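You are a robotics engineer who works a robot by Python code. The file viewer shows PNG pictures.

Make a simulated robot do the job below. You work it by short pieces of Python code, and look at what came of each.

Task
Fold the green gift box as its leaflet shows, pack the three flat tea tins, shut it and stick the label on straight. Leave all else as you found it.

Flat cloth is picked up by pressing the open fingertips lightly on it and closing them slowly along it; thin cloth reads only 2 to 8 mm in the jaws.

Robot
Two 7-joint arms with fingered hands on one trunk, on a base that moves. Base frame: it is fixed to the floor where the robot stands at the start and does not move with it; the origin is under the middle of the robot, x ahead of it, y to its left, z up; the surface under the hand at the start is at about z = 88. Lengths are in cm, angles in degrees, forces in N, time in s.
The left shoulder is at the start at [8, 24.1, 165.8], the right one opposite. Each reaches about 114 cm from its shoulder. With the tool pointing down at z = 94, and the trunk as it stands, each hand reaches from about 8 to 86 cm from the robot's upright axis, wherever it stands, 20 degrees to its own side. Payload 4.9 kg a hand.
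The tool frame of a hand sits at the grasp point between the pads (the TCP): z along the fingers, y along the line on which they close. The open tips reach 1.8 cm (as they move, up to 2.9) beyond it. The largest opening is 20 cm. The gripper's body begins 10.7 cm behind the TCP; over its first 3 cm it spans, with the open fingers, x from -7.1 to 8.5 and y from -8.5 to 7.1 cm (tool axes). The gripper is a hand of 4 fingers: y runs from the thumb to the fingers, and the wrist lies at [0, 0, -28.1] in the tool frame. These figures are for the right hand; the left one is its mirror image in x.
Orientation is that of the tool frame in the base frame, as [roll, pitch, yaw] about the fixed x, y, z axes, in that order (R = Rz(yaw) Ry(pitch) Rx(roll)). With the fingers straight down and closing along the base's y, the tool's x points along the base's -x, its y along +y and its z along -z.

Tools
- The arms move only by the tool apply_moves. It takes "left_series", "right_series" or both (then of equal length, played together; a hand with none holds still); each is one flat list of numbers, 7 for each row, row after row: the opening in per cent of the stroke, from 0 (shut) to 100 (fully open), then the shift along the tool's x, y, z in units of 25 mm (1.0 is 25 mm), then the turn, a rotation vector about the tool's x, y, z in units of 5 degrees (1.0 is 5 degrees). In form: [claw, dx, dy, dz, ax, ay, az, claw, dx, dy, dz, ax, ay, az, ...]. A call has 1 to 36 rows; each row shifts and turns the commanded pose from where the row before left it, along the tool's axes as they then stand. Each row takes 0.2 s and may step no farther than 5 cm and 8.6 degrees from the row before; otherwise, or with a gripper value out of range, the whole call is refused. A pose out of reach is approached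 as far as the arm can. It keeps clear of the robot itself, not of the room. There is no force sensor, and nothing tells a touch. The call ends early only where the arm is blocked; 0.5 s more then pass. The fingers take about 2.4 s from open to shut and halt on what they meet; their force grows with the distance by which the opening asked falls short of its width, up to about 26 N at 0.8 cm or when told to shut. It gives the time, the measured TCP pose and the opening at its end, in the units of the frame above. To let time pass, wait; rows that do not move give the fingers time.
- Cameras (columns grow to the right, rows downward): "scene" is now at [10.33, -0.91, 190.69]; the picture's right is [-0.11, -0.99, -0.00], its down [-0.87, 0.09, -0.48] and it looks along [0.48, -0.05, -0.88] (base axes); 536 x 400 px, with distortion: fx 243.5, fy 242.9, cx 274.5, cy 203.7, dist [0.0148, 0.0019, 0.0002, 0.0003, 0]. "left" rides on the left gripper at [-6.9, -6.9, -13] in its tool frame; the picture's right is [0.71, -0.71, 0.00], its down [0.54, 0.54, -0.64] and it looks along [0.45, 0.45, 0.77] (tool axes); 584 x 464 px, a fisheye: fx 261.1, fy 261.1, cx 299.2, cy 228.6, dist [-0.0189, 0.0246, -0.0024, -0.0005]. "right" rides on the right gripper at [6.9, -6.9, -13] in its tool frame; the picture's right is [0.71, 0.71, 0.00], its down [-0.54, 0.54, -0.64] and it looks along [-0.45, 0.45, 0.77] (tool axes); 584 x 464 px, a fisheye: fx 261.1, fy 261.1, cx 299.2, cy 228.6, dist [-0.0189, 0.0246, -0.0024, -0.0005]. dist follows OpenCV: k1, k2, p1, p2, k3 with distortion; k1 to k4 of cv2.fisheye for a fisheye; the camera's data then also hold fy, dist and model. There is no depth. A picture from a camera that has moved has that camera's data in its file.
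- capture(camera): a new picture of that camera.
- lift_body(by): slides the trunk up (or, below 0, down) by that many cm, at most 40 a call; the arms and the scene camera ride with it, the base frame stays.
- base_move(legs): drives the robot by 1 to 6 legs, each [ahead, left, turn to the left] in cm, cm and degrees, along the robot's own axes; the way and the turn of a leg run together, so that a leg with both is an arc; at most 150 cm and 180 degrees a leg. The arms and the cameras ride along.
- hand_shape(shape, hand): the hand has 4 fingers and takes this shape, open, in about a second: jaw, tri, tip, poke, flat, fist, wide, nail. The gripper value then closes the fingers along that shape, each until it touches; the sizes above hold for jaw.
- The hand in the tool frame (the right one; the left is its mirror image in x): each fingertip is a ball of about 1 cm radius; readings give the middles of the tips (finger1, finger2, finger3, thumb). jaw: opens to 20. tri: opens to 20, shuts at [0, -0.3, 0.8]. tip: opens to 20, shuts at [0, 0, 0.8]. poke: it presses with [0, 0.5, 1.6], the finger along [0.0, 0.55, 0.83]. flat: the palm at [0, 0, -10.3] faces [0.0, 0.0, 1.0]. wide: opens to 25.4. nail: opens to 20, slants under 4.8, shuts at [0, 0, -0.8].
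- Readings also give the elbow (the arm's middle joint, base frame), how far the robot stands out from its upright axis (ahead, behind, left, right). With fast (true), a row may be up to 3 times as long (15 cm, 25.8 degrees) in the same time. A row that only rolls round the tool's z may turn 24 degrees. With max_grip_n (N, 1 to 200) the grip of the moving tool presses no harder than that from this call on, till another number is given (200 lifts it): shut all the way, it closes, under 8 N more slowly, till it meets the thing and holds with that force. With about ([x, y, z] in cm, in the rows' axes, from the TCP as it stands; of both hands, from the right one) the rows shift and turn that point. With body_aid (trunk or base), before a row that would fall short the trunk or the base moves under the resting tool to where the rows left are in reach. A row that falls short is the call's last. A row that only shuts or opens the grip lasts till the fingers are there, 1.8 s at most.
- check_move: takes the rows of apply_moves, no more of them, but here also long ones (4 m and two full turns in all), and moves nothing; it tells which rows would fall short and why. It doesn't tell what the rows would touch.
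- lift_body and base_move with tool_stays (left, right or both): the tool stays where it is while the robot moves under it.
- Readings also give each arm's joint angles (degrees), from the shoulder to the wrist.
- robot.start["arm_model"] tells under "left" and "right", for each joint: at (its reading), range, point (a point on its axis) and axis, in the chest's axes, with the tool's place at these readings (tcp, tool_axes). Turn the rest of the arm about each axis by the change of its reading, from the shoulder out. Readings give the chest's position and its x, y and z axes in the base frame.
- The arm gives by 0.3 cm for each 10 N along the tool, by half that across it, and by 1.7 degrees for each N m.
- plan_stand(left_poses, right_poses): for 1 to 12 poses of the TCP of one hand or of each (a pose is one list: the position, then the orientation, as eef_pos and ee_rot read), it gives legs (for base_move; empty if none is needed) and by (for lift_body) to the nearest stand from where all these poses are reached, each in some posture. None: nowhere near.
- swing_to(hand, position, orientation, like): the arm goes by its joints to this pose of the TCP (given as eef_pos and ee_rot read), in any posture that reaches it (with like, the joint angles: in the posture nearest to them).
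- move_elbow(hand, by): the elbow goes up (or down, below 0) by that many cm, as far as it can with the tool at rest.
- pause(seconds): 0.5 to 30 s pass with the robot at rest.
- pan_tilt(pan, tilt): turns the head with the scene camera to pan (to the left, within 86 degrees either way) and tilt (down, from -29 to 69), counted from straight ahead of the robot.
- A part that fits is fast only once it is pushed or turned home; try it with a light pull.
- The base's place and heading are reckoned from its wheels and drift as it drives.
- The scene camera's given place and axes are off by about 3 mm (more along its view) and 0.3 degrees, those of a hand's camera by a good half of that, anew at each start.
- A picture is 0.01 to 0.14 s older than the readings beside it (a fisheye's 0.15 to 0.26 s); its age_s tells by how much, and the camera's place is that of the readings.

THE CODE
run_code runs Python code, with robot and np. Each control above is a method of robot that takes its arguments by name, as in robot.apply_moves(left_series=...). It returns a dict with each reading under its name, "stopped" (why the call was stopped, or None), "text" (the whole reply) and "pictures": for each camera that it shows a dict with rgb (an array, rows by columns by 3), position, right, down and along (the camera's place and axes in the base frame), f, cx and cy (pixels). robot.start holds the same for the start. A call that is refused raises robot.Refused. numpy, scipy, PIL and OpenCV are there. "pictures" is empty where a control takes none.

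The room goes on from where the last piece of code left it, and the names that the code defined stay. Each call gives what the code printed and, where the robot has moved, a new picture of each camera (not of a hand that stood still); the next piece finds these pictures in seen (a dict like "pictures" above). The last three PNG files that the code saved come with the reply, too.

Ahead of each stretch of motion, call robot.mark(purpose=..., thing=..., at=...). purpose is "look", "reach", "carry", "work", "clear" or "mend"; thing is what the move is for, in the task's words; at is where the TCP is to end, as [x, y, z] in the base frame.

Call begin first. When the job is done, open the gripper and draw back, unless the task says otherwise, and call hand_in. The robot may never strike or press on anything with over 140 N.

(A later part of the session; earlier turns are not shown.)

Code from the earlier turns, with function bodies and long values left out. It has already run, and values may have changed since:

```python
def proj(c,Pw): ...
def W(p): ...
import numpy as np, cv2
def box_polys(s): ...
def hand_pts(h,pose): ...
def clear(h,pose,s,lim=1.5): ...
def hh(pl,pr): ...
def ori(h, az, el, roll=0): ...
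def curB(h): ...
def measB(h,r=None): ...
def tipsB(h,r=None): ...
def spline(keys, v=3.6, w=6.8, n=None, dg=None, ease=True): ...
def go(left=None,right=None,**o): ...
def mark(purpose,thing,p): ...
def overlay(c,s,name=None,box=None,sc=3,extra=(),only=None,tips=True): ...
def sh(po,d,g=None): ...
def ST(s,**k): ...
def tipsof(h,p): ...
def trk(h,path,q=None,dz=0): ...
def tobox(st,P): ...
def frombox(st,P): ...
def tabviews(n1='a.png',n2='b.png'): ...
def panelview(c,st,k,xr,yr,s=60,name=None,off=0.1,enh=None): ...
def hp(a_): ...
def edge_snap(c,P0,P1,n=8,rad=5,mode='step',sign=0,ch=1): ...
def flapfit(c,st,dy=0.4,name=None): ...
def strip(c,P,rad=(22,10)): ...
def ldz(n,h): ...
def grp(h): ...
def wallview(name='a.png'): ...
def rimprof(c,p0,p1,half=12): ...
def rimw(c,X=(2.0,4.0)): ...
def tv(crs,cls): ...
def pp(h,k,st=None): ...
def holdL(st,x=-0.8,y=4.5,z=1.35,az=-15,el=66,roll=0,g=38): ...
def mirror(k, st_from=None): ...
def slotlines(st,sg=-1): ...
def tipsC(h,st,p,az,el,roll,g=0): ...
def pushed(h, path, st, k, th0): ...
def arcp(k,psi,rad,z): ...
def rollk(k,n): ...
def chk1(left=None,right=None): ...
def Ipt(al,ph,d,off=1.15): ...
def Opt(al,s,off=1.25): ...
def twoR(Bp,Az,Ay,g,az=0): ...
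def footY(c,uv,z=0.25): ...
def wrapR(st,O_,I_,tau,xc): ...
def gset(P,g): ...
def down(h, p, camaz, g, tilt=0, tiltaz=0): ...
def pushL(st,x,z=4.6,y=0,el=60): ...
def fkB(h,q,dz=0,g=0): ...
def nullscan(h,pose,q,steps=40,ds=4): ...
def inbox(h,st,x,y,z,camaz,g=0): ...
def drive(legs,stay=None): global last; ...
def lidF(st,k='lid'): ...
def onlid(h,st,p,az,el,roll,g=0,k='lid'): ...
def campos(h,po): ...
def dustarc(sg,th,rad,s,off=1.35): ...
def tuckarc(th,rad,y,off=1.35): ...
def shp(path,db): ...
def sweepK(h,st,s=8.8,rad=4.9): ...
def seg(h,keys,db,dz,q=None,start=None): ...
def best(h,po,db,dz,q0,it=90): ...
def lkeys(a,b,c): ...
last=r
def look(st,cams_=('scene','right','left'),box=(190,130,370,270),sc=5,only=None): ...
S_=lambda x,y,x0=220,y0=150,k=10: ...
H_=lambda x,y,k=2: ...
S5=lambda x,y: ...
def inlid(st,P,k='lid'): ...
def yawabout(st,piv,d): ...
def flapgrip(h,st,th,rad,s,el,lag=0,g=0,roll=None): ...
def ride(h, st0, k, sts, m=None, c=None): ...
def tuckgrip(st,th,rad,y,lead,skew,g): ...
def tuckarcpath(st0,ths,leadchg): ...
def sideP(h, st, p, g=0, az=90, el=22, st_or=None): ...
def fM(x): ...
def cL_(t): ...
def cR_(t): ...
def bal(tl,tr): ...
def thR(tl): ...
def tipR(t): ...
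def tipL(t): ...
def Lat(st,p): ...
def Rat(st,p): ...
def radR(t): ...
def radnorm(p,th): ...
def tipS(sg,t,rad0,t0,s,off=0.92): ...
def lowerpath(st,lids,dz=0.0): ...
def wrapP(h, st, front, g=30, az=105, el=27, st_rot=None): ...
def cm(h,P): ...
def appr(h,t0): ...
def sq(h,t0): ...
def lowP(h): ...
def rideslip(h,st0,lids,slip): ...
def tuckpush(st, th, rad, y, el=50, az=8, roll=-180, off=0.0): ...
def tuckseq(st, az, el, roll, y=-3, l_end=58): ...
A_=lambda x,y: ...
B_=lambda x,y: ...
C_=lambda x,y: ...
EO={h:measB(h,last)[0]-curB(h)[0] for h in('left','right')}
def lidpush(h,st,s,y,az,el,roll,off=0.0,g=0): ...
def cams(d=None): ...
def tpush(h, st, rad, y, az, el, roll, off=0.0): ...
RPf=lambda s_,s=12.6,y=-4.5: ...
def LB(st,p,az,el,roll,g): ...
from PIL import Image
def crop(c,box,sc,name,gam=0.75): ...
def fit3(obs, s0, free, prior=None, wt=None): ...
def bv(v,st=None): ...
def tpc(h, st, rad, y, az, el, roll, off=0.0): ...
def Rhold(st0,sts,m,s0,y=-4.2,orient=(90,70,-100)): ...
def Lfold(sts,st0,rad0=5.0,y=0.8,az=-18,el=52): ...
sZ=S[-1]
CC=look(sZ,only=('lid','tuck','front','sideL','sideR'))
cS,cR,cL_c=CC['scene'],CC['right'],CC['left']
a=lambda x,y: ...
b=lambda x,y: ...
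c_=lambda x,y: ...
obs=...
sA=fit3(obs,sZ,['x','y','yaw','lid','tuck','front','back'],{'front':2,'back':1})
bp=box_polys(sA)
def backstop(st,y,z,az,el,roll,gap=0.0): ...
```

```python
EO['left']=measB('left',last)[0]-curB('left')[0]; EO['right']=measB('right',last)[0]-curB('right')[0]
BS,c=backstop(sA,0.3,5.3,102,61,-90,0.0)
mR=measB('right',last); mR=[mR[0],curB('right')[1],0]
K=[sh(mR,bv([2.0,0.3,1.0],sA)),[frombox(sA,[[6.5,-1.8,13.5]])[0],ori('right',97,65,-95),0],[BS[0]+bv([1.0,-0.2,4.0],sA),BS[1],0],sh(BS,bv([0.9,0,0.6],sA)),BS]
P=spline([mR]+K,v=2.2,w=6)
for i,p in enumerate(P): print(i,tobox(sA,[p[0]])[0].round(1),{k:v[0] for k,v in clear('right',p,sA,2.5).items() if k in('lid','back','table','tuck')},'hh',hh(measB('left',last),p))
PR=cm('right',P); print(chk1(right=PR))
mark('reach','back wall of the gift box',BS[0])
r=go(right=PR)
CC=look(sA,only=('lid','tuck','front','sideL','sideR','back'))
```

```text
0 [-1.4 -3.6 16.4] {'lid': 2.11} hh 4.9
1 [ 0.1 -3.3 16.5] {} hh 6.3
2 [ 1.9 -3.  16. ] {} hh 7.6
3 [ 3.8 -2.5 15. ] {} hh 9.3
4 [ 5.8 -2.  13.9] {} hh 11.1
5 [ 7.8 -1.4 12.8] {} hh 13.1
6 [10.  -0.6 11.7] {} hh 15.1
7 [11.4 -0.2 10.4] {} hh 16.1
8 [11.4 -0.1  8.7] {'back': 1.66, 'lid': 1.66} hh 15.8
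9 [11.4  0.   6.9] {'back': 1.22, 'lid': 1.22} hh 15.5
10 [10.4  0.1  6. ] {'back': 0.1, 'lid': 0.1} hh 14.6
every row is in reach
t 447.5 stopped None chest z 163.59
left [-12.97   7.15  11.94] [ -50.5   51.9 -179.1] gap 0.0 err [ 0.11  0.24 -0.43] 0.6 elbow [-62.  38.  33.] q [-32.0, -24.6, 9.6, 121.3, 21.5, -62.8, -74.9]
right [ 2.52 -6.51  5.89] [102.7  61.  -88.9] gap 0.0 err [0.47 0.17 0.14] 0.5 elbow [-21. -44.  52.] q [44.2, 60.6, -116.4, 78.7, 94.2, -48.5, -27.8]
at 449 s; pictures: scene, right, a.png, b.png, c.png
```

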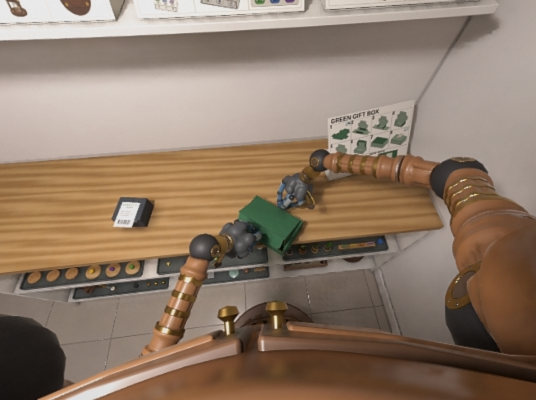

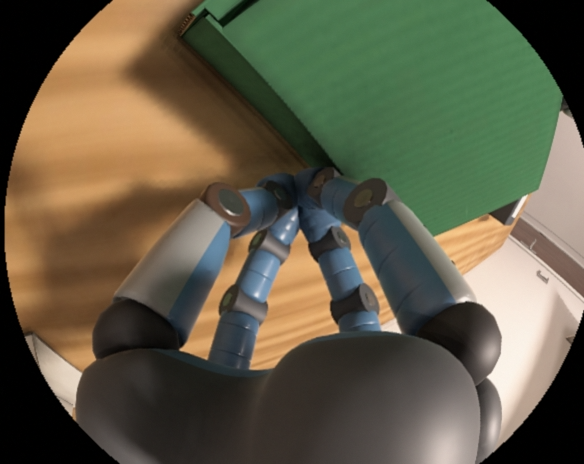

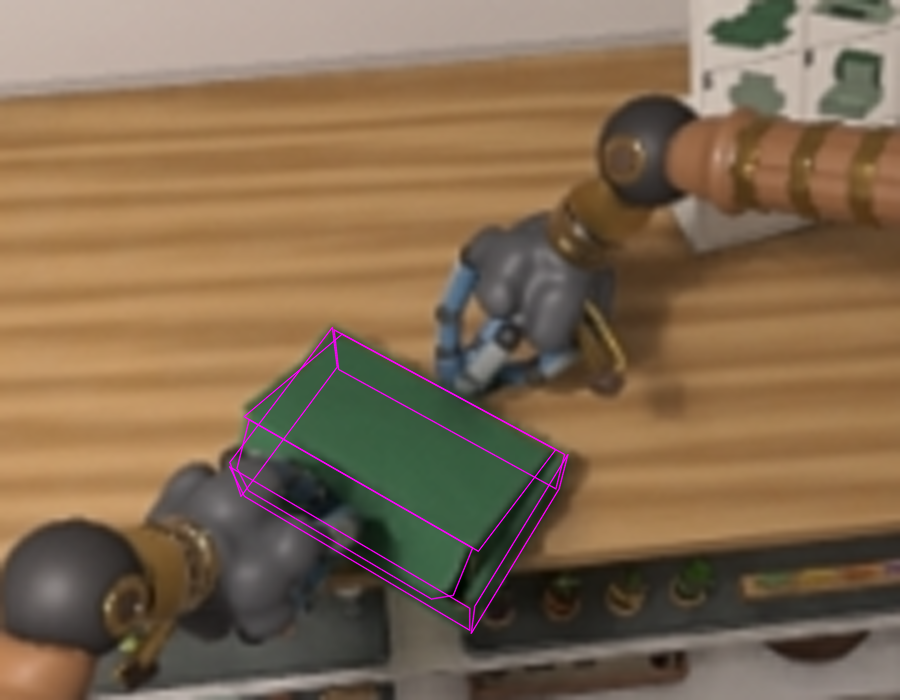

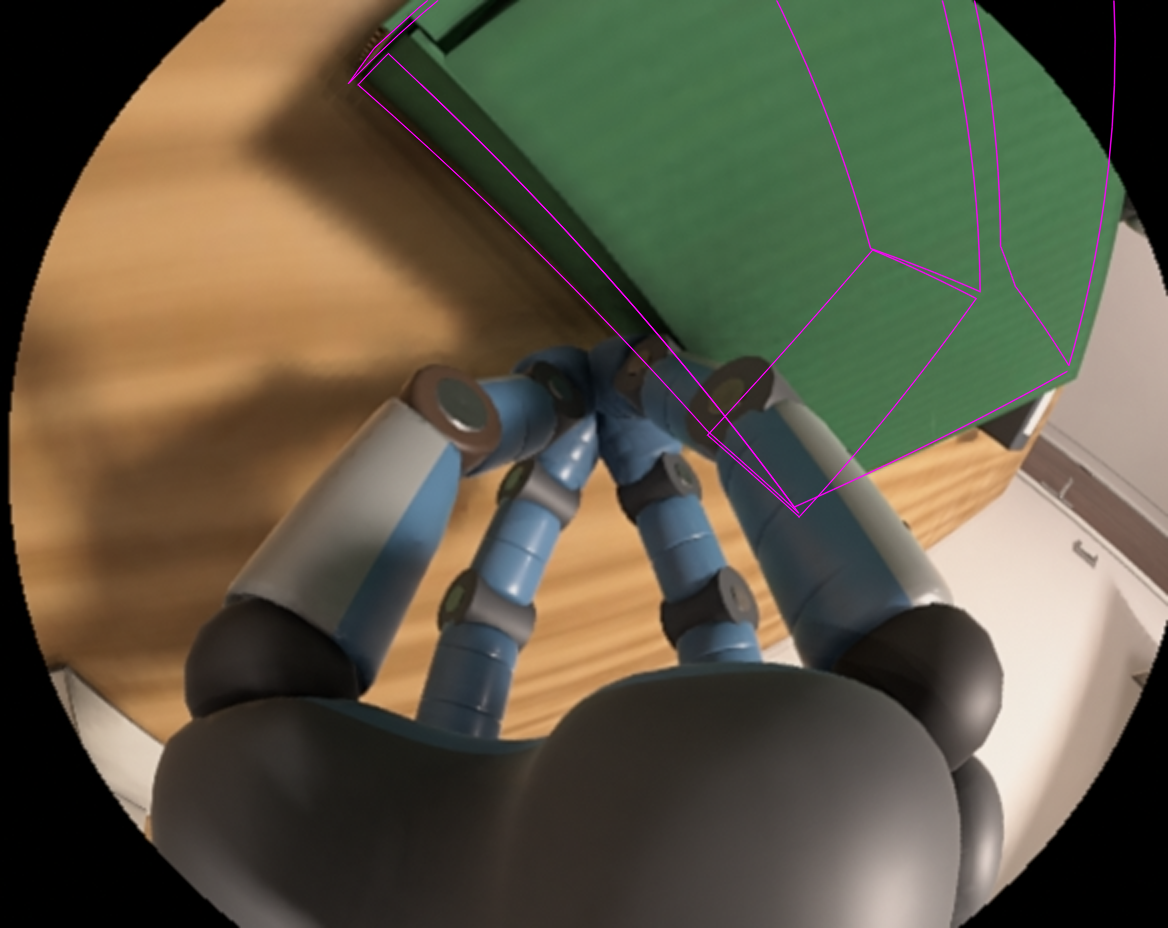

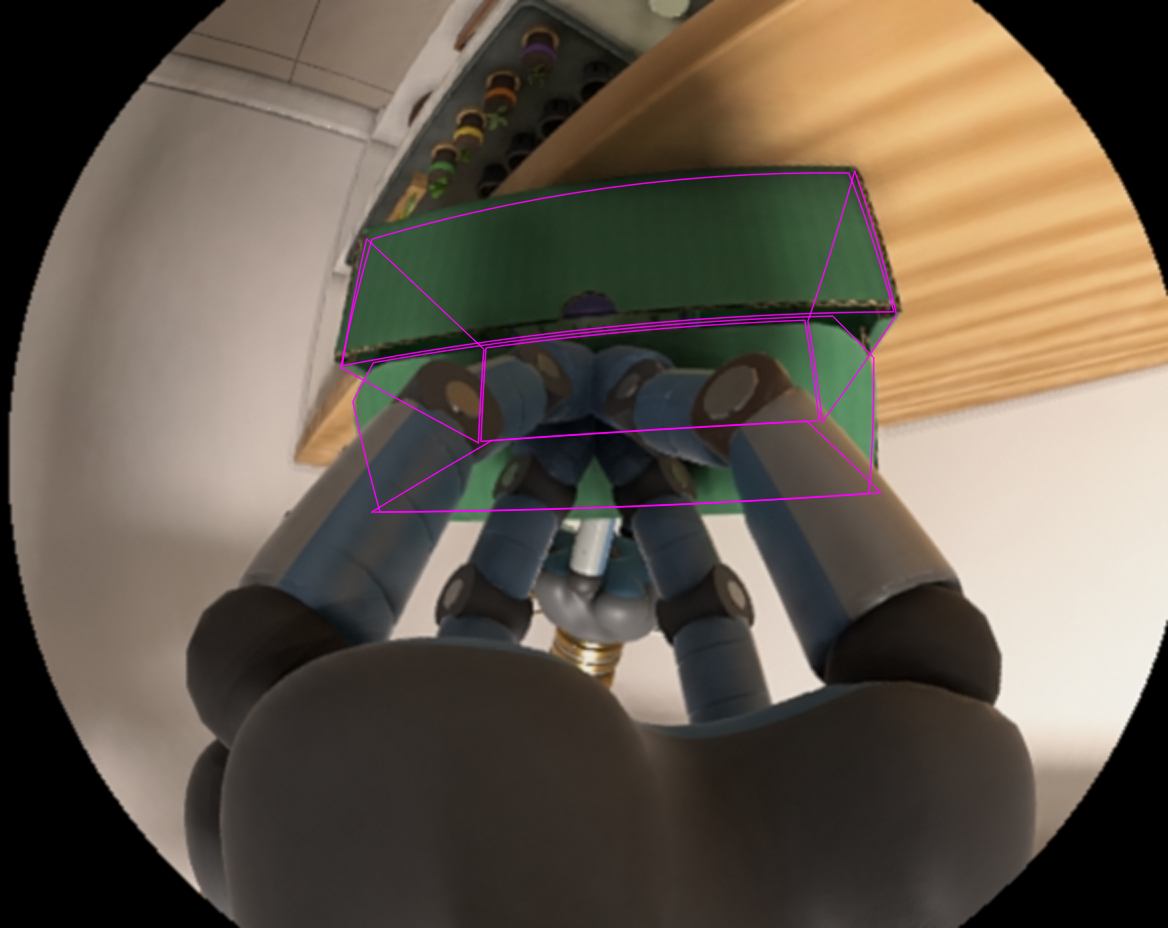

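```python
crop(CC['scene'],(220,185,320,265),10,'a.png')
crop(CC['right'],(160,0,584,280),3,'b.png',0.6)
crop(CC['left'],(155,70,465,270),4,'c.png',0.6)
```

```text
at 449 s; pictures: a.png, b.png, c.png
```

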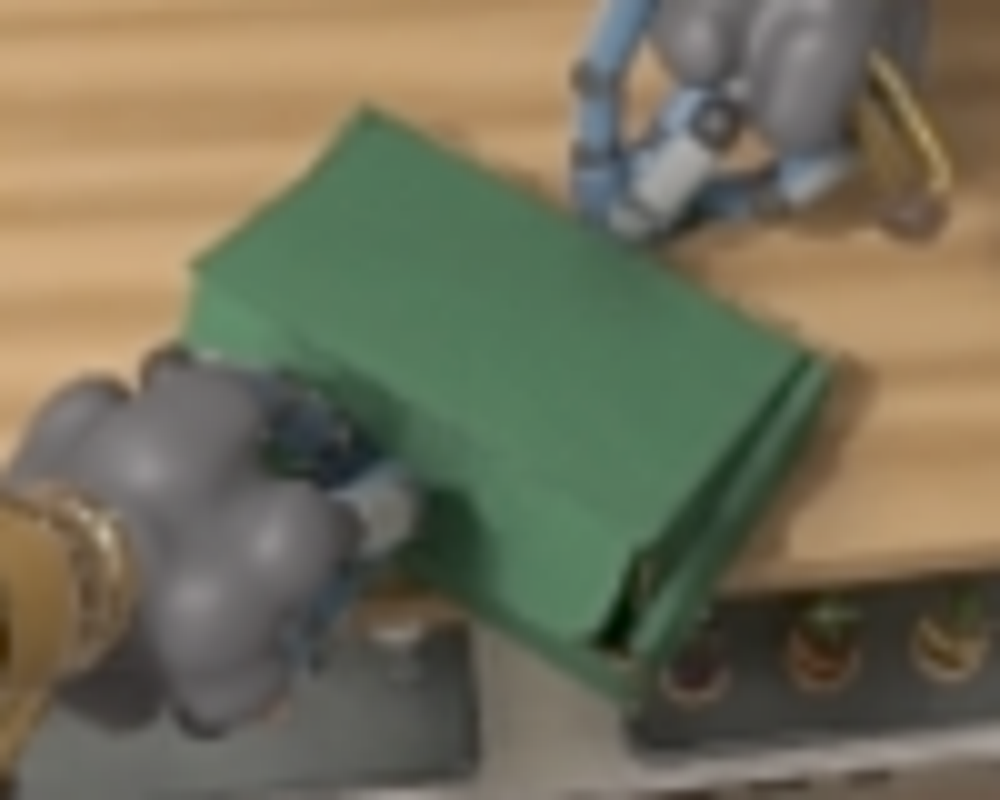

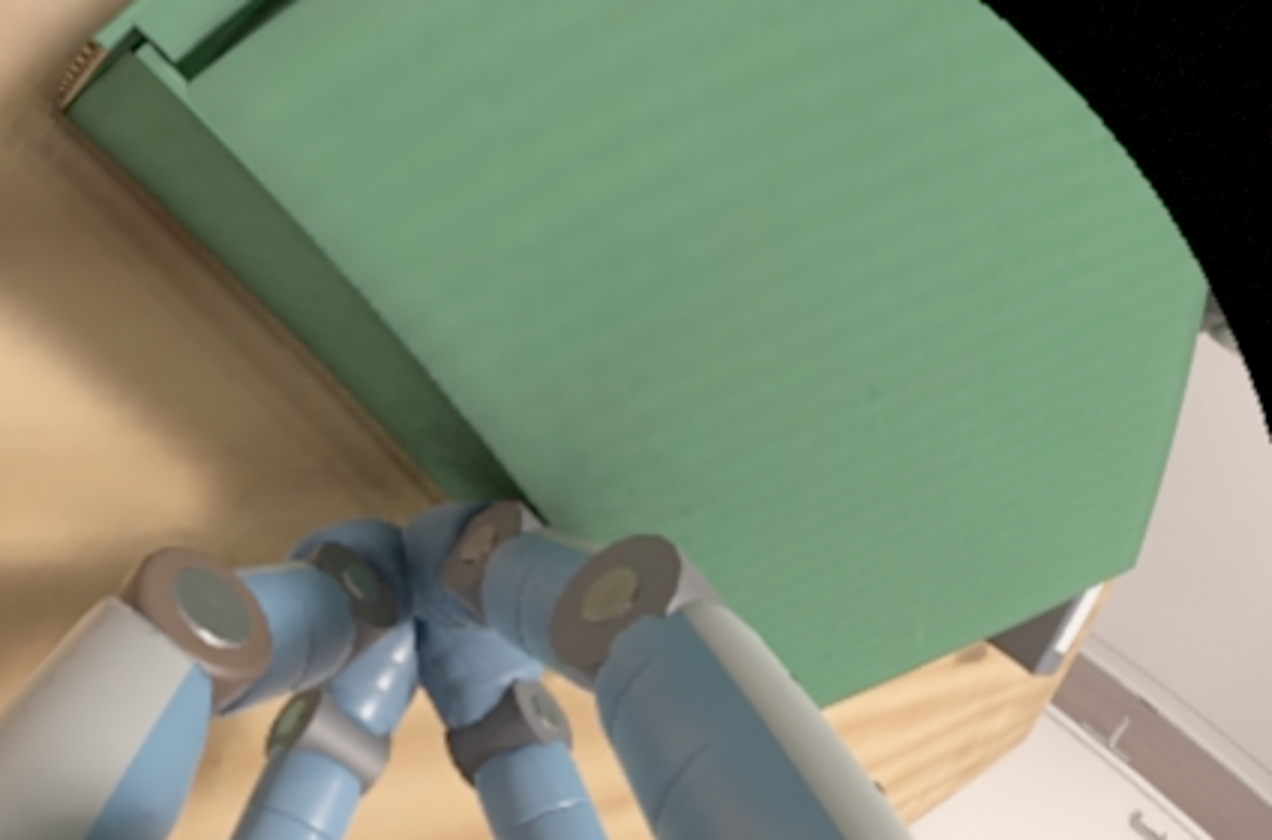

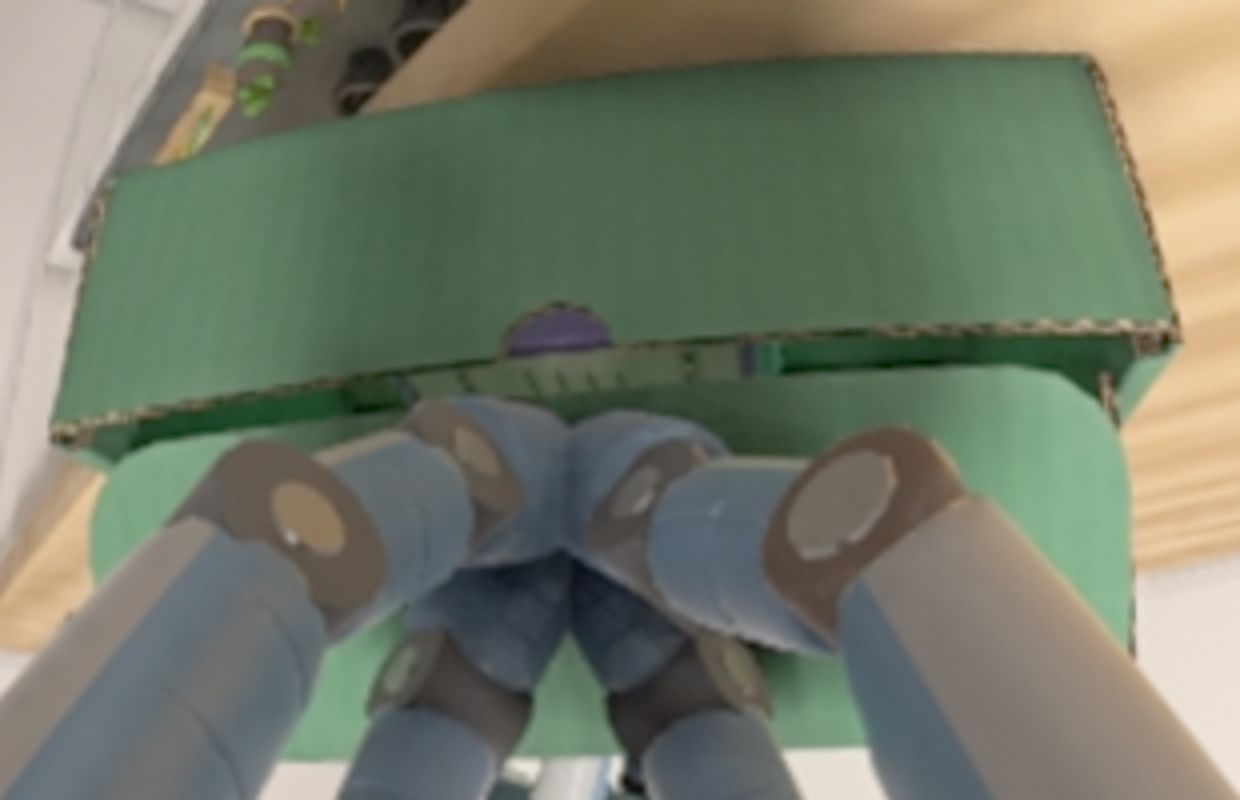

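```python
cS,cR,cL_c=CC['scene'],CC['right'],CC['left']
a=lambda x,y:S_(x,y,220,185,10); b=lambda x,y:S_(x,y,160,0,3); c_=lambda x,y:S_(x,y,155,70,4)
print(tobox(sA,box_polys(sA)['back']).round(1))
obs=[(cS,a(192,265),'lid',2),(cS,a(640,545),'lid',1),(cS,a(635,705),'front',0),(cS,a(366,104),'sideL',2),(cS,a(832,365),'sideR',2),
(cR,b(58,110),'sideR',1),(cR,b(187,88),'lid',0),(cR,b(1135,568),'lid',2),(cR,b(1200,320),'lid',1,2),(cR,b(900,672),'lid',2,3),(cR,b(430,370),'lid',0,3),(cR,b(300,350),'back',0,3),
(cL_c,c_(1090,56),'front',3),(cL_c,c_(110,182),'front',0),(cL_c,c_(1168,325),'front',2),(cL_c,c_(55,433),'front',1),(cL_c,c_(900,368),'tuck',2,3),(cL_c,c_(220,432),'tuck',2,3),(cL_c,c_(310,760),'lid',1,2),(cL_c,c_(830,747),'lid',1,2)]
sB=fit3(obs,ST(sA,tuck=88),['x','y','yaw','lid','tuck','front','back'],{'front':2,'back':3,'tuck':3})
print(inlid(sB,tipsB('left',last),'tuck'))
bp=box_polys(sB); print(tobox(sB,bp['tuck']).round(2)); print(tobox(sB,bp['front']).round(2)); print(tobox(sB,tipsB('left',last)).round(2)); print(tobox(sB,tipsB('right',last)).round(2))
```

```text
[[  7.6 -11.7   0.1]
 [  7.6 -11.7   7.3]
 [  7.6  11.7   7.3]
 [  7.6  11.7   0.1]]
{'x': -5.9, 'y': 0.6, 'yaw': -39.7, 'lid': 61.2, 'tuck': 89.4, 'front': 84.4, 'back': 91.1} eps 27.7
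[[-1.0, 1.4], [0.9, 1.0], [-0.4, 1.2], [-0.3, 0.3], [-0.1, 0.2], [-0.5, -0.6], [0.0, 0.9], [-0.9, -1.6], [-2.1], [0.6], [2.2], [4.2], [-1.3, 1.4], [2.4, 1.6], [2.9, 2.3], [-1.2, 1.9], [-1.5], [-2.1], [-0.1], [0.3]]
[[ 1.85 -0.08  4.97]
 [ 1.18 -0.26  3.85]
 [ 1.05  0.95  3.66]
 [ 1.63  1.18  4.72]]
[[ -5.83 -10.3   14.32]
 [ -8.27 -10.3    9.78]
 [ -8.98  -8.8    8.46]
 [ -8.98   8.8    8.46]
 [ -8.27  10.3    9.78]
 [ -5.83  10.3   14.32]]
[[ -7.6  -11.65   0.1 ]
 [ -8.32 -11.65   7.47]
 [ -8.32  11.65   7.47]
 [ -7.6   11.65   0.1 ]]
[[-9.82 -0.08 10.82]
 [-8.69 -0.26 11.49]
 [-8.49  0.95 11.59]
 [-9.5   1.18 10.94]]
[[ 9.62 -0.28  5.39]
 [10.25  0.79  5.51]
 [11.29  0.5   4.84]
 [10.62 -0.7   4.61]]
at 449 s; pictures: none, as the robot has not moved
```

```python
def Lroll(st0,sts,c=None,tip=2):
    # the touching tip rolls on the tuck without slip; the hand keeps its orientation
    c=c or curB('left'); p0=inlid(st0,tipsB('left',last),'tuck')[tip]; M0,o0=lidF(st0,'tuck'); out=[]
    a0=st0['tuck']+st0['lid']+st0['back']
    for s_ in sts:
        M,o=lidF(s_,'tuck'); p=p0-[0,0,1.0*np.radians(s_['tuck']+s_['lid']+s_['back']-a0)]
        out.append(sh(c,(o+M@p)-(o0+M0@p0)))
    return out
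S=[ST(sB,lid=l,tuck=t) for l,t in [(61,92.5),(60.6,96.5),(60.3,101),(60.3,105.5),(60.6,109.5)]]
PL=Lroll(sB,S)
for p,s_ in zip(PL,S): print(tobox(sB,[p[0]])[0].round(2),{k:v[0] for k,v in clear('left',sh(p,EO['left']),s_,1.5).items()},tobox(sB,box_polys(s_)['tuck'])[2].round(2))
mark('work','tuck of the lid',PL[-1][0])
r=go(left=PL)
sZ=S[-1]
CC=look(sZ,only=('lid','tuck','front','sideL','sideR'))
crop(CC['left'],(155,70,465,270),4,'b.png',0.6)
```

```text
[-9.4   0.31 12.33] {'tuck': 0.01} [-8.65 -8.8   8.35]
[-9.14  0.31 12.33] {'tuck': 0.0} [-8.22 -8.8   8.28]
[-8.87  0.31 12.31] {'lid': 1.3, 'tuck': -0.01} [-7.72 -8.8   8.18]
[-8.61  0.31 12.23] {'lid': 1.06, 'tuck': -0.02} [-7.22 -8.8   8.04]
[-8.4   0.31 12.11] {'lid': 0.82, 'tuck': -0.03} [-6.77 -8.8   7.88]
t 450.5 stopped None chest z 163.6
left [-12.13   6.6   11.76] [ -50.6   51.8 -179.2] gap 0.0 err [ 0.03  0.44 -0.35] 0.6 elbow [-61.  37.  33.] q [-32.2, -23.1, 9.5, 120.0, 21.3, -62.8, -74.9]
right [ 2.47 -6.54  5.82] [102.2  61.2 -89.5] gap 0.0 err [0.42 0.14 0.07] 0.4 elbow [-21. -44.  52.] q [44.2, 60.6, -116.6, 78.8, 94.0, -48.3, -27.6]
at 452 s; pictures: scene, left, a.png, c.png, b.png
```

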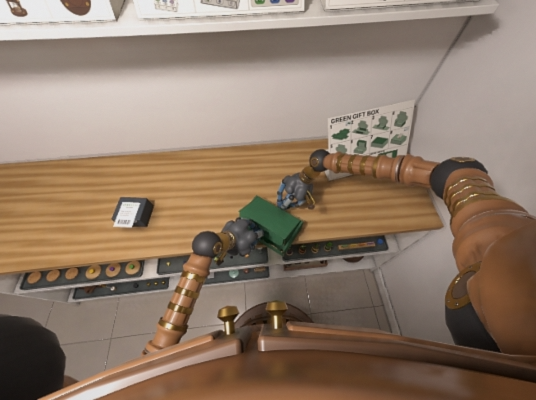

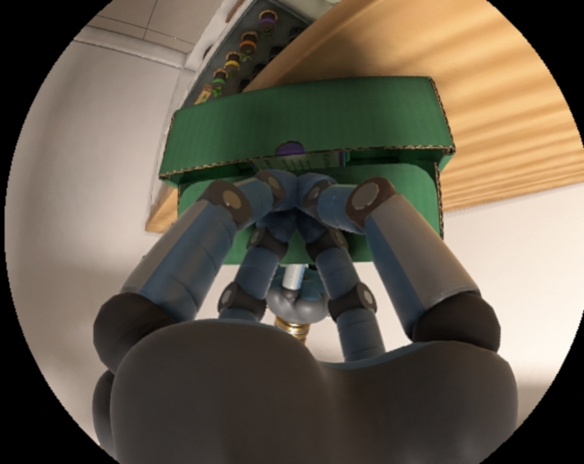

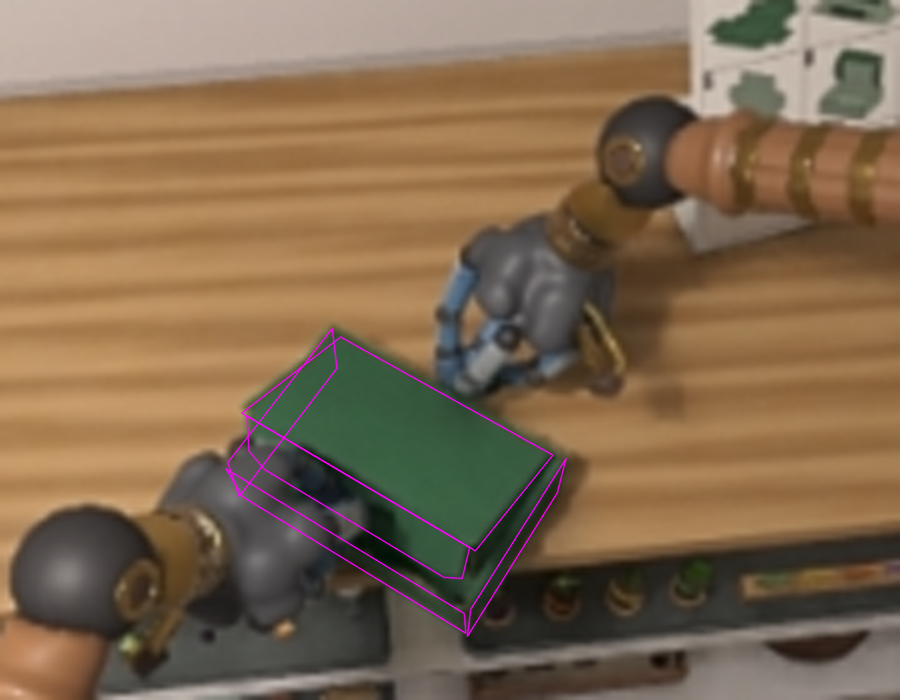

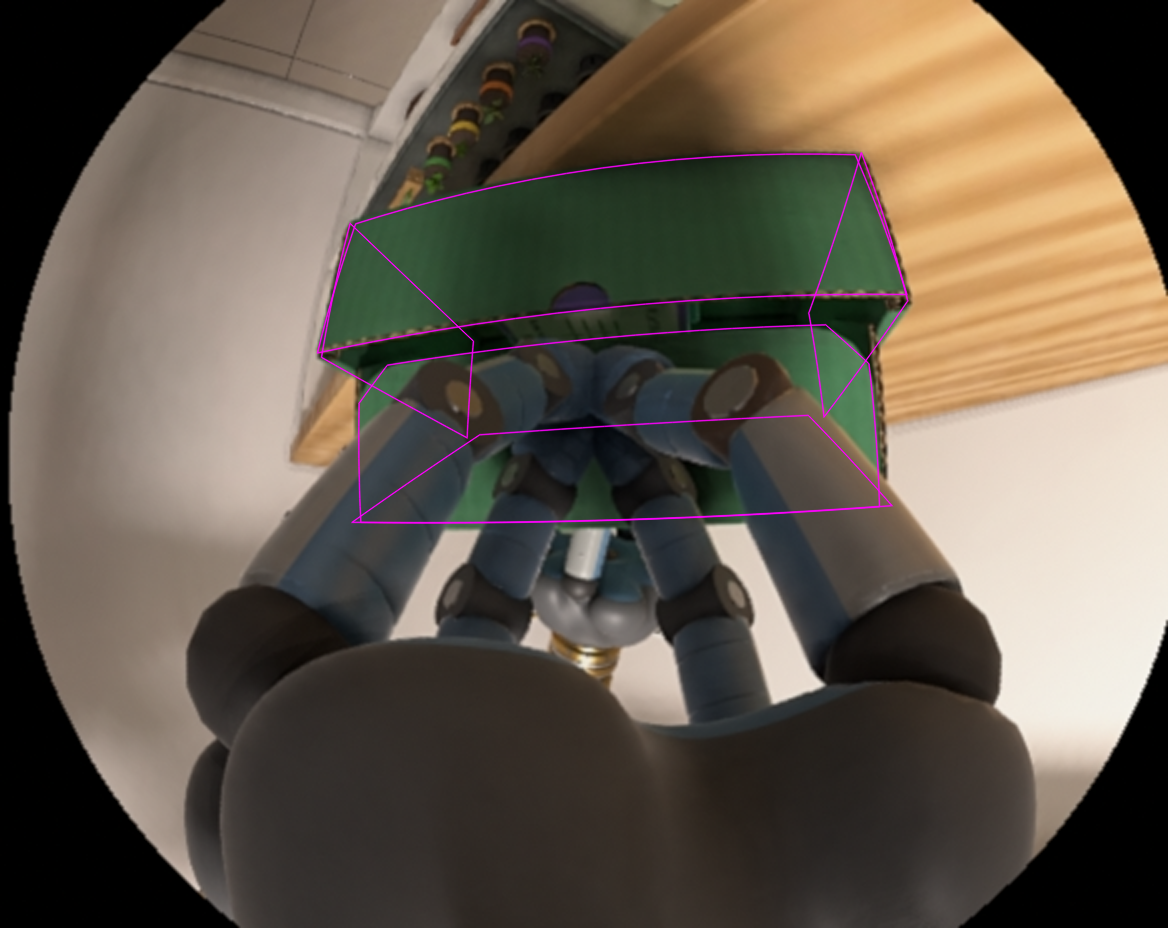

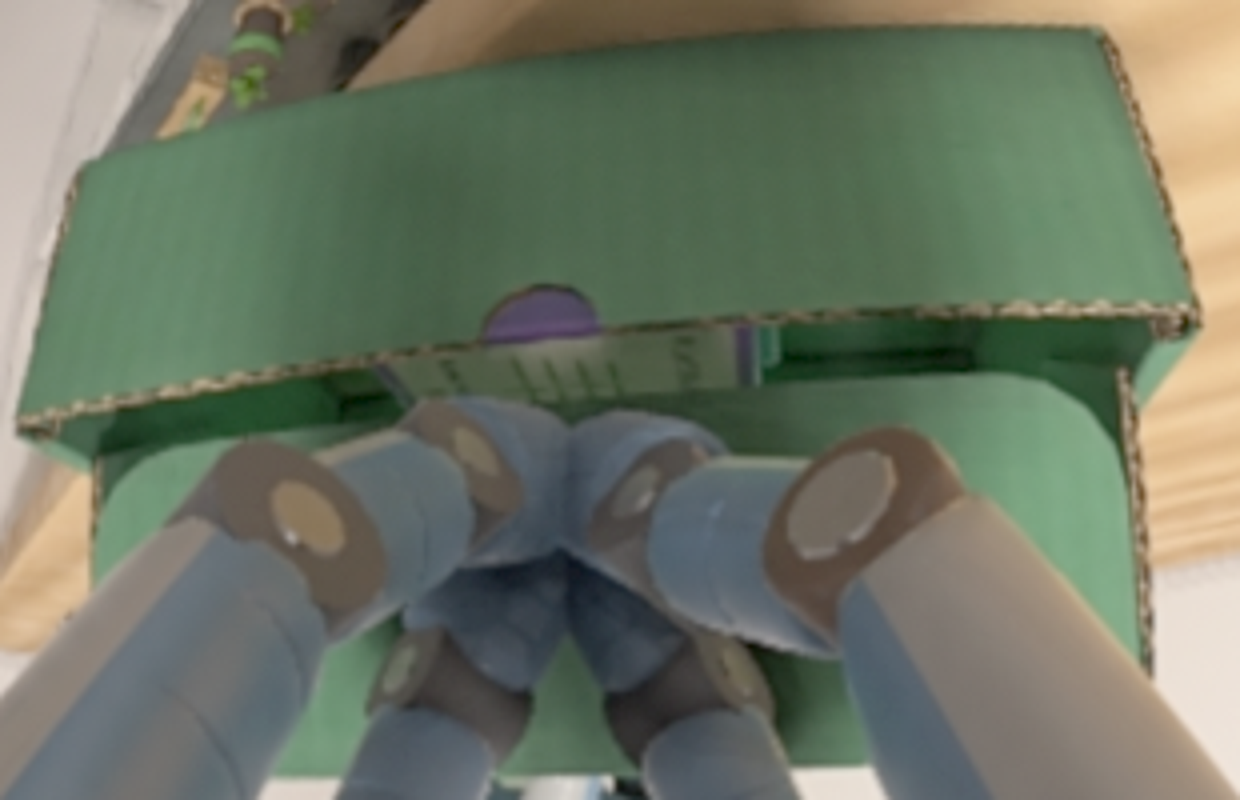

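```python
S=[ST(sB,lid=l,tuck=t) for l,t in [(62,109),(64,108),(66,106.5),(68,105),(69.5,104)]]
PL=Lroll(sZ,S)
for p,s_ in zip(PL,S): print(tobox(sB,[p[0]])[0].round(2),{k:v[0] for k,v in clear('left',sh(p,EO['left']),s_,1.5).items()},tobox(sB,box_polys(s_)['tuck'])[2].round(2))
mark('work','tuck of the lid',PL[-1][0])
r=go(left=PL)
sZ=S[-1]
CC=look(sZ,only=('lid','tuck','front','sideL','sideR'))
crop(CC['left'],(145,70,475,290),4,'b.png',0.6)
```

```text
[-8.52  0.31 11.78] {'lid': 0.78, 'tuck': -0.03} [-6.83 -8.8   7.54]
[-8.69  0.31 11.29] {'front': 1.29, 'lid': 0.72, 'tuck': -0.04} [-6.95 -8.8   7.06]
[-8.87  0.31 10.81] {'front': 0.85, 'lid': 0.7, 'tuck': -0.04} [-7.1  -8.8   6.57]
[-9.04  0.31 10.32] {'front': 0.45, 'lid': 0.67, 'tuck': -0.04} [-7.24 -8.8   6.08]
[-9.15  0.31  9.95] {'front': 0.19, 'lid': 0.65, 'tuck': -0.04} [-7.32 -8.8   5.7 ]
t 453.6 stopped None chest z 163.59
left [-12.57   7.15   9.45] [ -50.6   51.8 -179.2] gap 0.0 err [ 0.17  0.52 -0.5 ] 0.6 elbow [-61.  37.  33.] q [-32.2, -24.0, 9.4, 117.5, 22.0, -59.6, -76.1]
right [ 2.47 -6.53  5.79] [102.5  61.2 -89.2] gap 0.0 err [0.41 0.16 0.04] 0.4 elbow [-21. -44.  52.] q [44.2, 60.6, -116.6, 78.9, 94.0, -48.3, -27.5]
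at 455 s; pictures: scene, left, a.png, c.png, b.png
```

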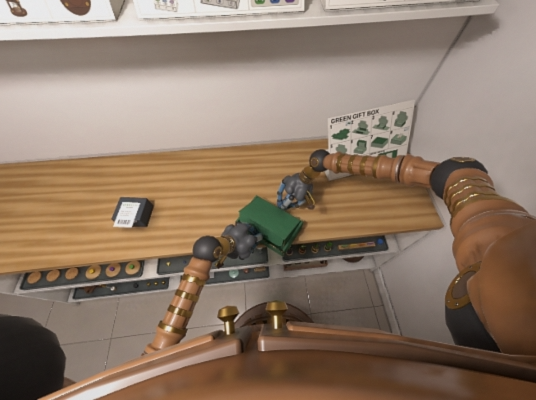

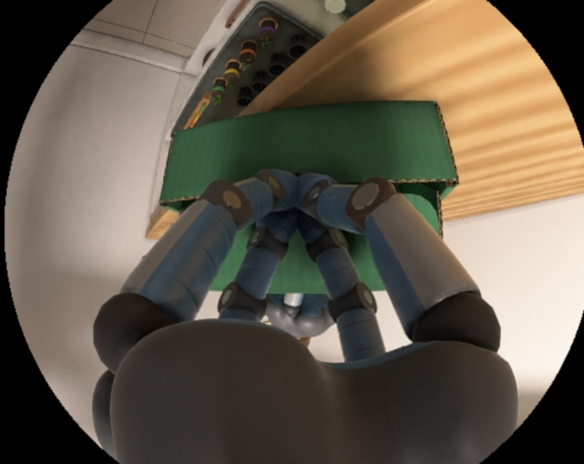

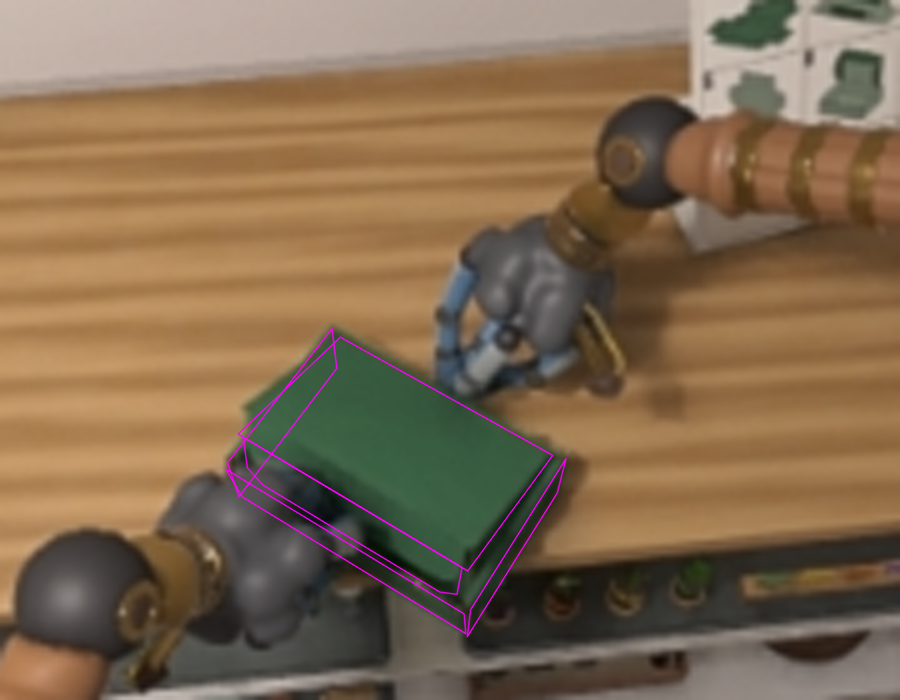

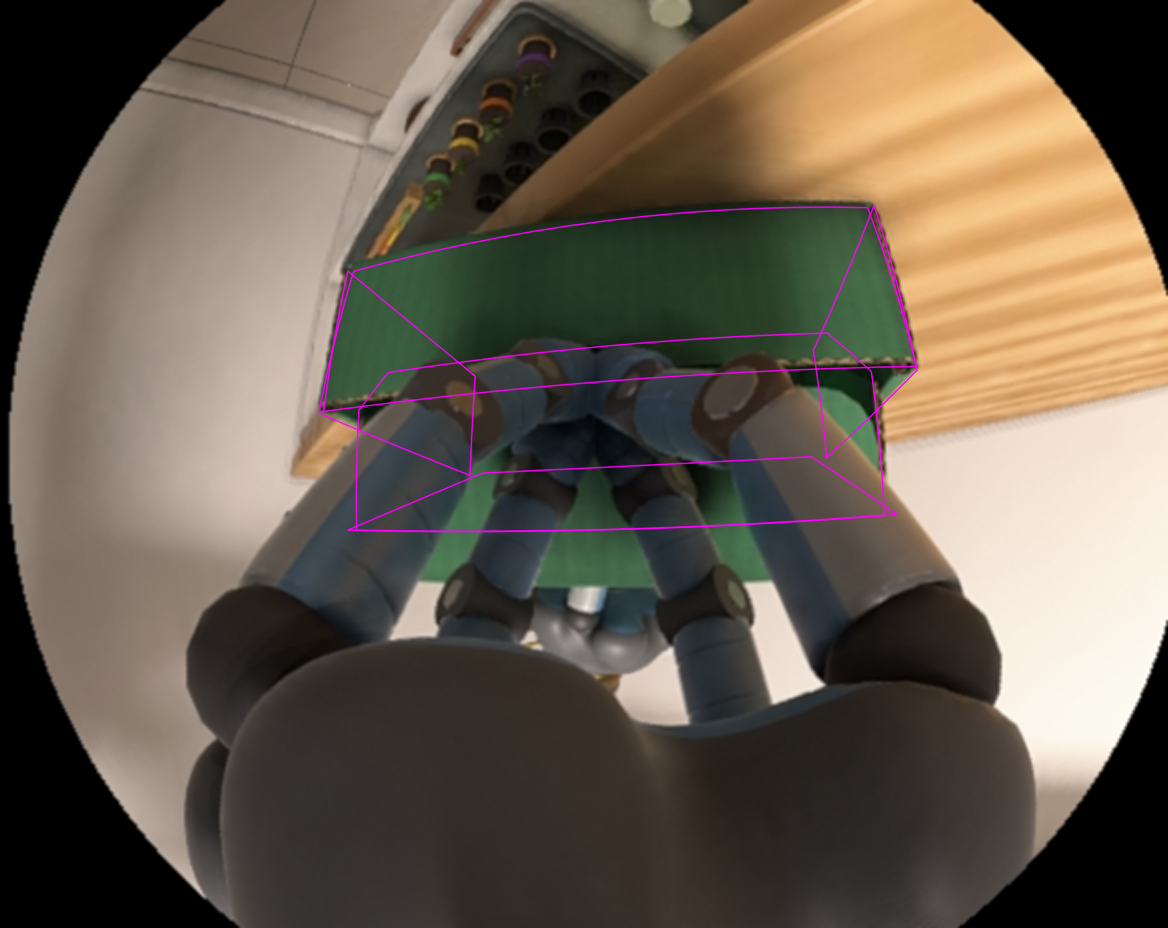

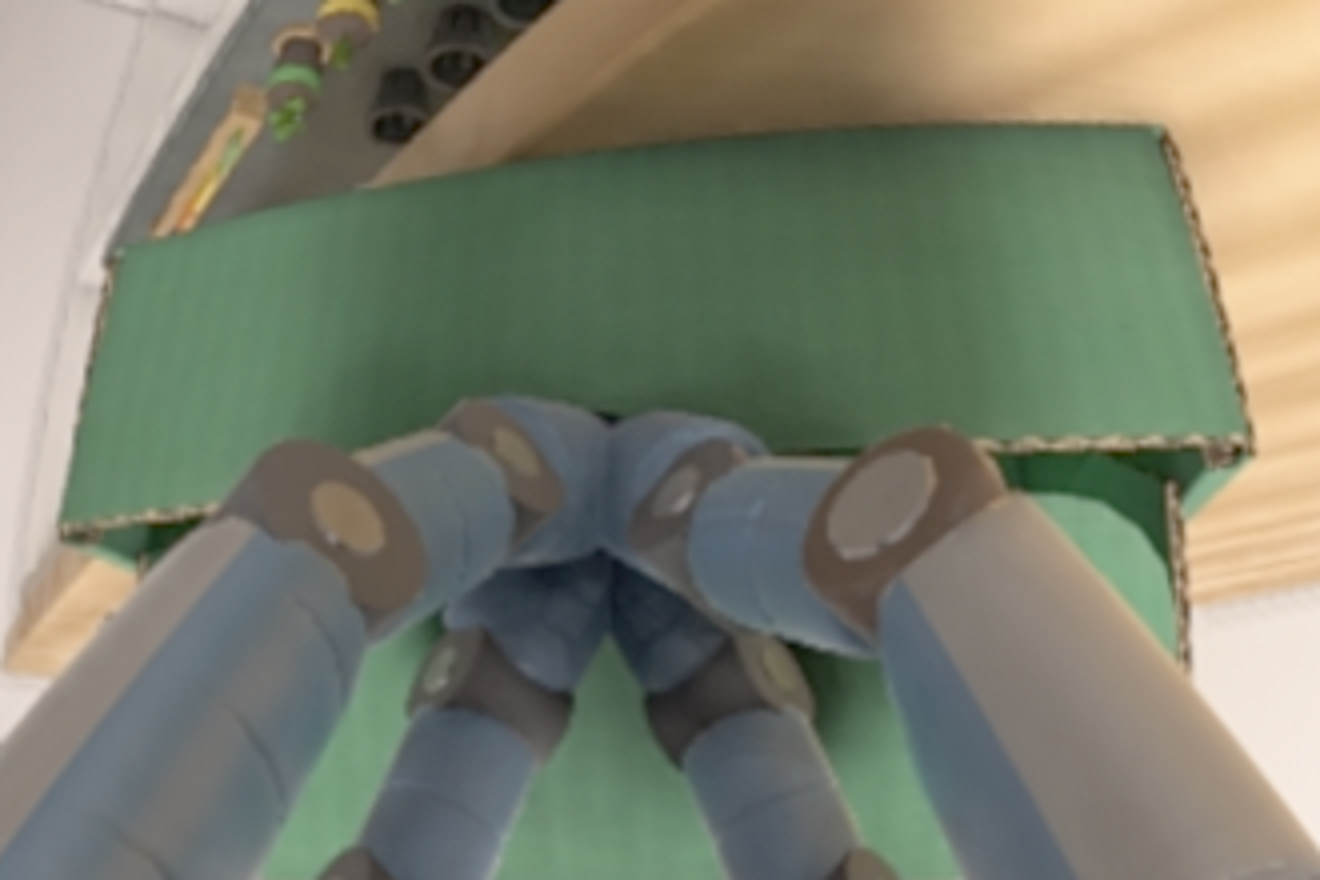

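```python
cS,cR,cL_c=CC['scene'],CC['right'],CC['left']
crop(CC['scene'],(220,185,320,265),10,'a.png')
crop(CC['right'],(160,0,584,280),3,'b.png',0.6)
c_=lambda x,y:S_(x,y,145,70,4); a=lambda x,y:S_(x,y,220,185,10); b=lambda x,y:S_(x,y,160,0,3)
obs=[(cL_c,c_(1163,128),'front',3),(cL_c,c_(118,252),'front',0),(cL_c,c_(1243,440),'front',2),(cL_c,c_(62,527),'front',1),(cL_c,c_(1050,492),'tuck',2,3),(cL_c,H_(430,581),'lid',1,2),(cL_c,H_(765,580),'lid',1,2),
(cS,S5(245,408),'lid',2),(cS,S5(333,325),'sideL',2)]
sC=fit3(obs,ST(sB,lid=61,tuck=105),['x','y','yaw','lid','tuck'],{'x':0.2,'y':0.2,'yaw':1,'tuck':4})
print(inlid(sC,tipsB('left',last),'tuck')); print(tobox(sC,box_polys(sC)['tuck'])[2].round(2),tobox(sC,tipsB('left',last)).round(2))
print(clear('right',measB('right',last),sC,2), clear('left',measB('left',last),sC,2))
```

```text
{'x': -6.1, 'y': 0.7, 'yaw': -40.1, 'lid': 61.3, 'tuck': 104.4} eps 27.6
[[-0.9, 0.5], [0.8, 0.9], [4.0, 2.1], [-2.9, 3.1], [-0.3], [0.1], [0.0], [-1.2, 1.6], [-0.4, 1.0]]
[[ 1.98  0.1   6.66]
 [ 1.03 -0.07  5.68]
 [ 0.86  1.14  5.54]
 [ 1.7   1.37  6.41]]
[-7.36 -8.8   7.83] [[-9.29  0.1   8.27]
 [-8.14 -0.07  9.01]
 [-7.94  1.14  9.1 ]
 [-8.96  1.37  8.45]]
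{'back': (1.01, 9), 'lid': (1.01, 9)} {'front': (0.09, 55), 'lid': (1.53, 7), 'tuck': (-0.18, 13)}
at 455 s; pictures: a.png, b.png
```

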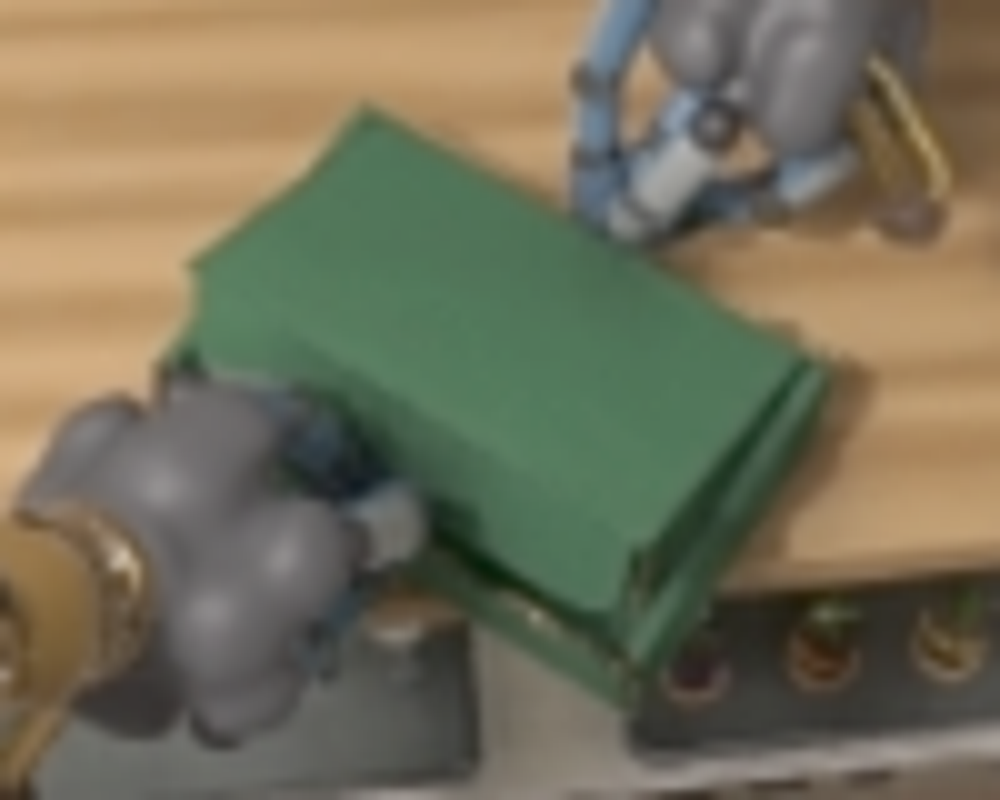

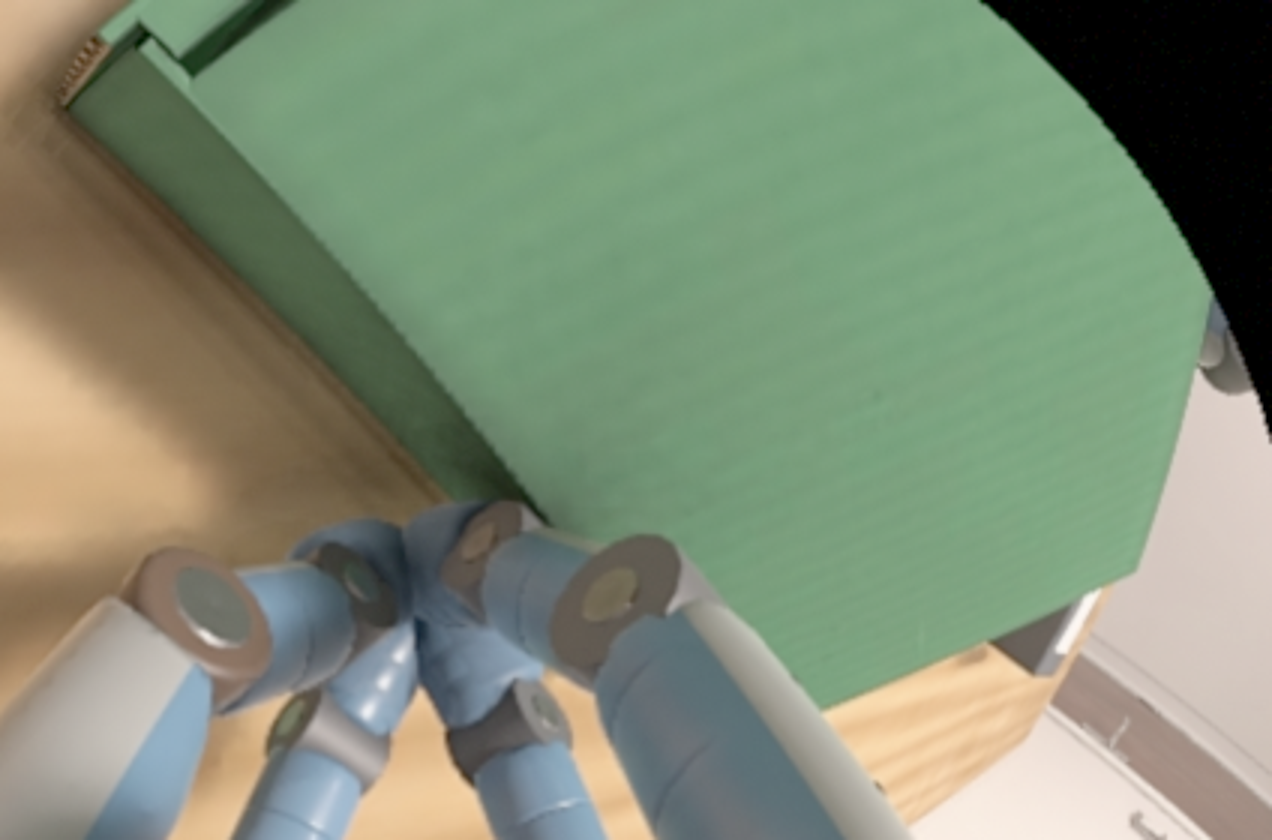

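```python
mR=measB('right',last)
hp_=hand_pts('right',mR); print(type(hp_),[np.shape(x) for x in hp_] if isinstance(hp_,tuple) else np.shape(hp_))
Pp,Rr=hp_
Bx=tobox(sC,Pp)
for i in range(0,28): print(i,Bx[i].round(2),round(float(Rr[i]),2))
im=overlay(CC['right'],sC,None,box=(200,100,440,300),sc=5,only=('lid','back'))
for i in range(14):
    d=np.linalg.norm(W(Pp[i])-CC['right']['position']); uv=(proj(CC['right'],W(Pp[i]))-[200,100]+.5)*5-.5
    cv2.circle(im,tuple(int(v) for v in uv),int(5*261*Rr[i]/d),(255,255,0),1)
Image.fromarray(im).save('a.png')
```

```text
<class 'tuple'> [(71, 3), (71,)]
0 [10.02 -4.24 17.34] 1.25
1 [ 9.7  -3.85 16.22] 1.23
2 [ 9.38 -3.47 15.09] 1.21
3 [ 9.06 -3.08 13.97] 1.19
4 [ 8.74 -2.69 12.85] 1.17
5 [ 8.42 -2.31 11.72] 1.15
6 [ 8.42 -2.31 11.72] 1.1
7 [ 8.75 -1.86 10.51] 1.07
8 [ 9.08 -1.41  9.3 ] 1.03
9 [ 9.41 -0.96  8.09] 1.0
10 [ 9.41 -0.96  8.09] 1.0
11 [ 9.6  -0.63  7.2 ] 1.0
12 [ 9.78 -0.31  6.32] 1.0
13 [9.97 0.02 5.43] 1.0
14 [15.08  2.22 17.29] 1.25
15 [14.62  2.42 16.17] 1.23
16 [14.16  2.63 15.05] 1.21
17 [13.71  2.84 13.92] 1.19
18 [13.25  3.05 12.8 ] 1.17
19 [12.79  3.25 11.68] 1.15
20 [12.79  3.25 11.68] 1.1
21 [12.42  2.81 10.47] 1.07
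22 [12.05  2.37  9.27] 1.03
23 [11.68  1.93  8.07] 1.0
24 [11.68  1.93  8.07] 1.0
25 [11.4   1.67  7.19] 1.0
26 [11.12  1.4   6.31] 1.0
27 [10.84  1.13  5.43] 1.0
at 455 s; pictures: a.png
```

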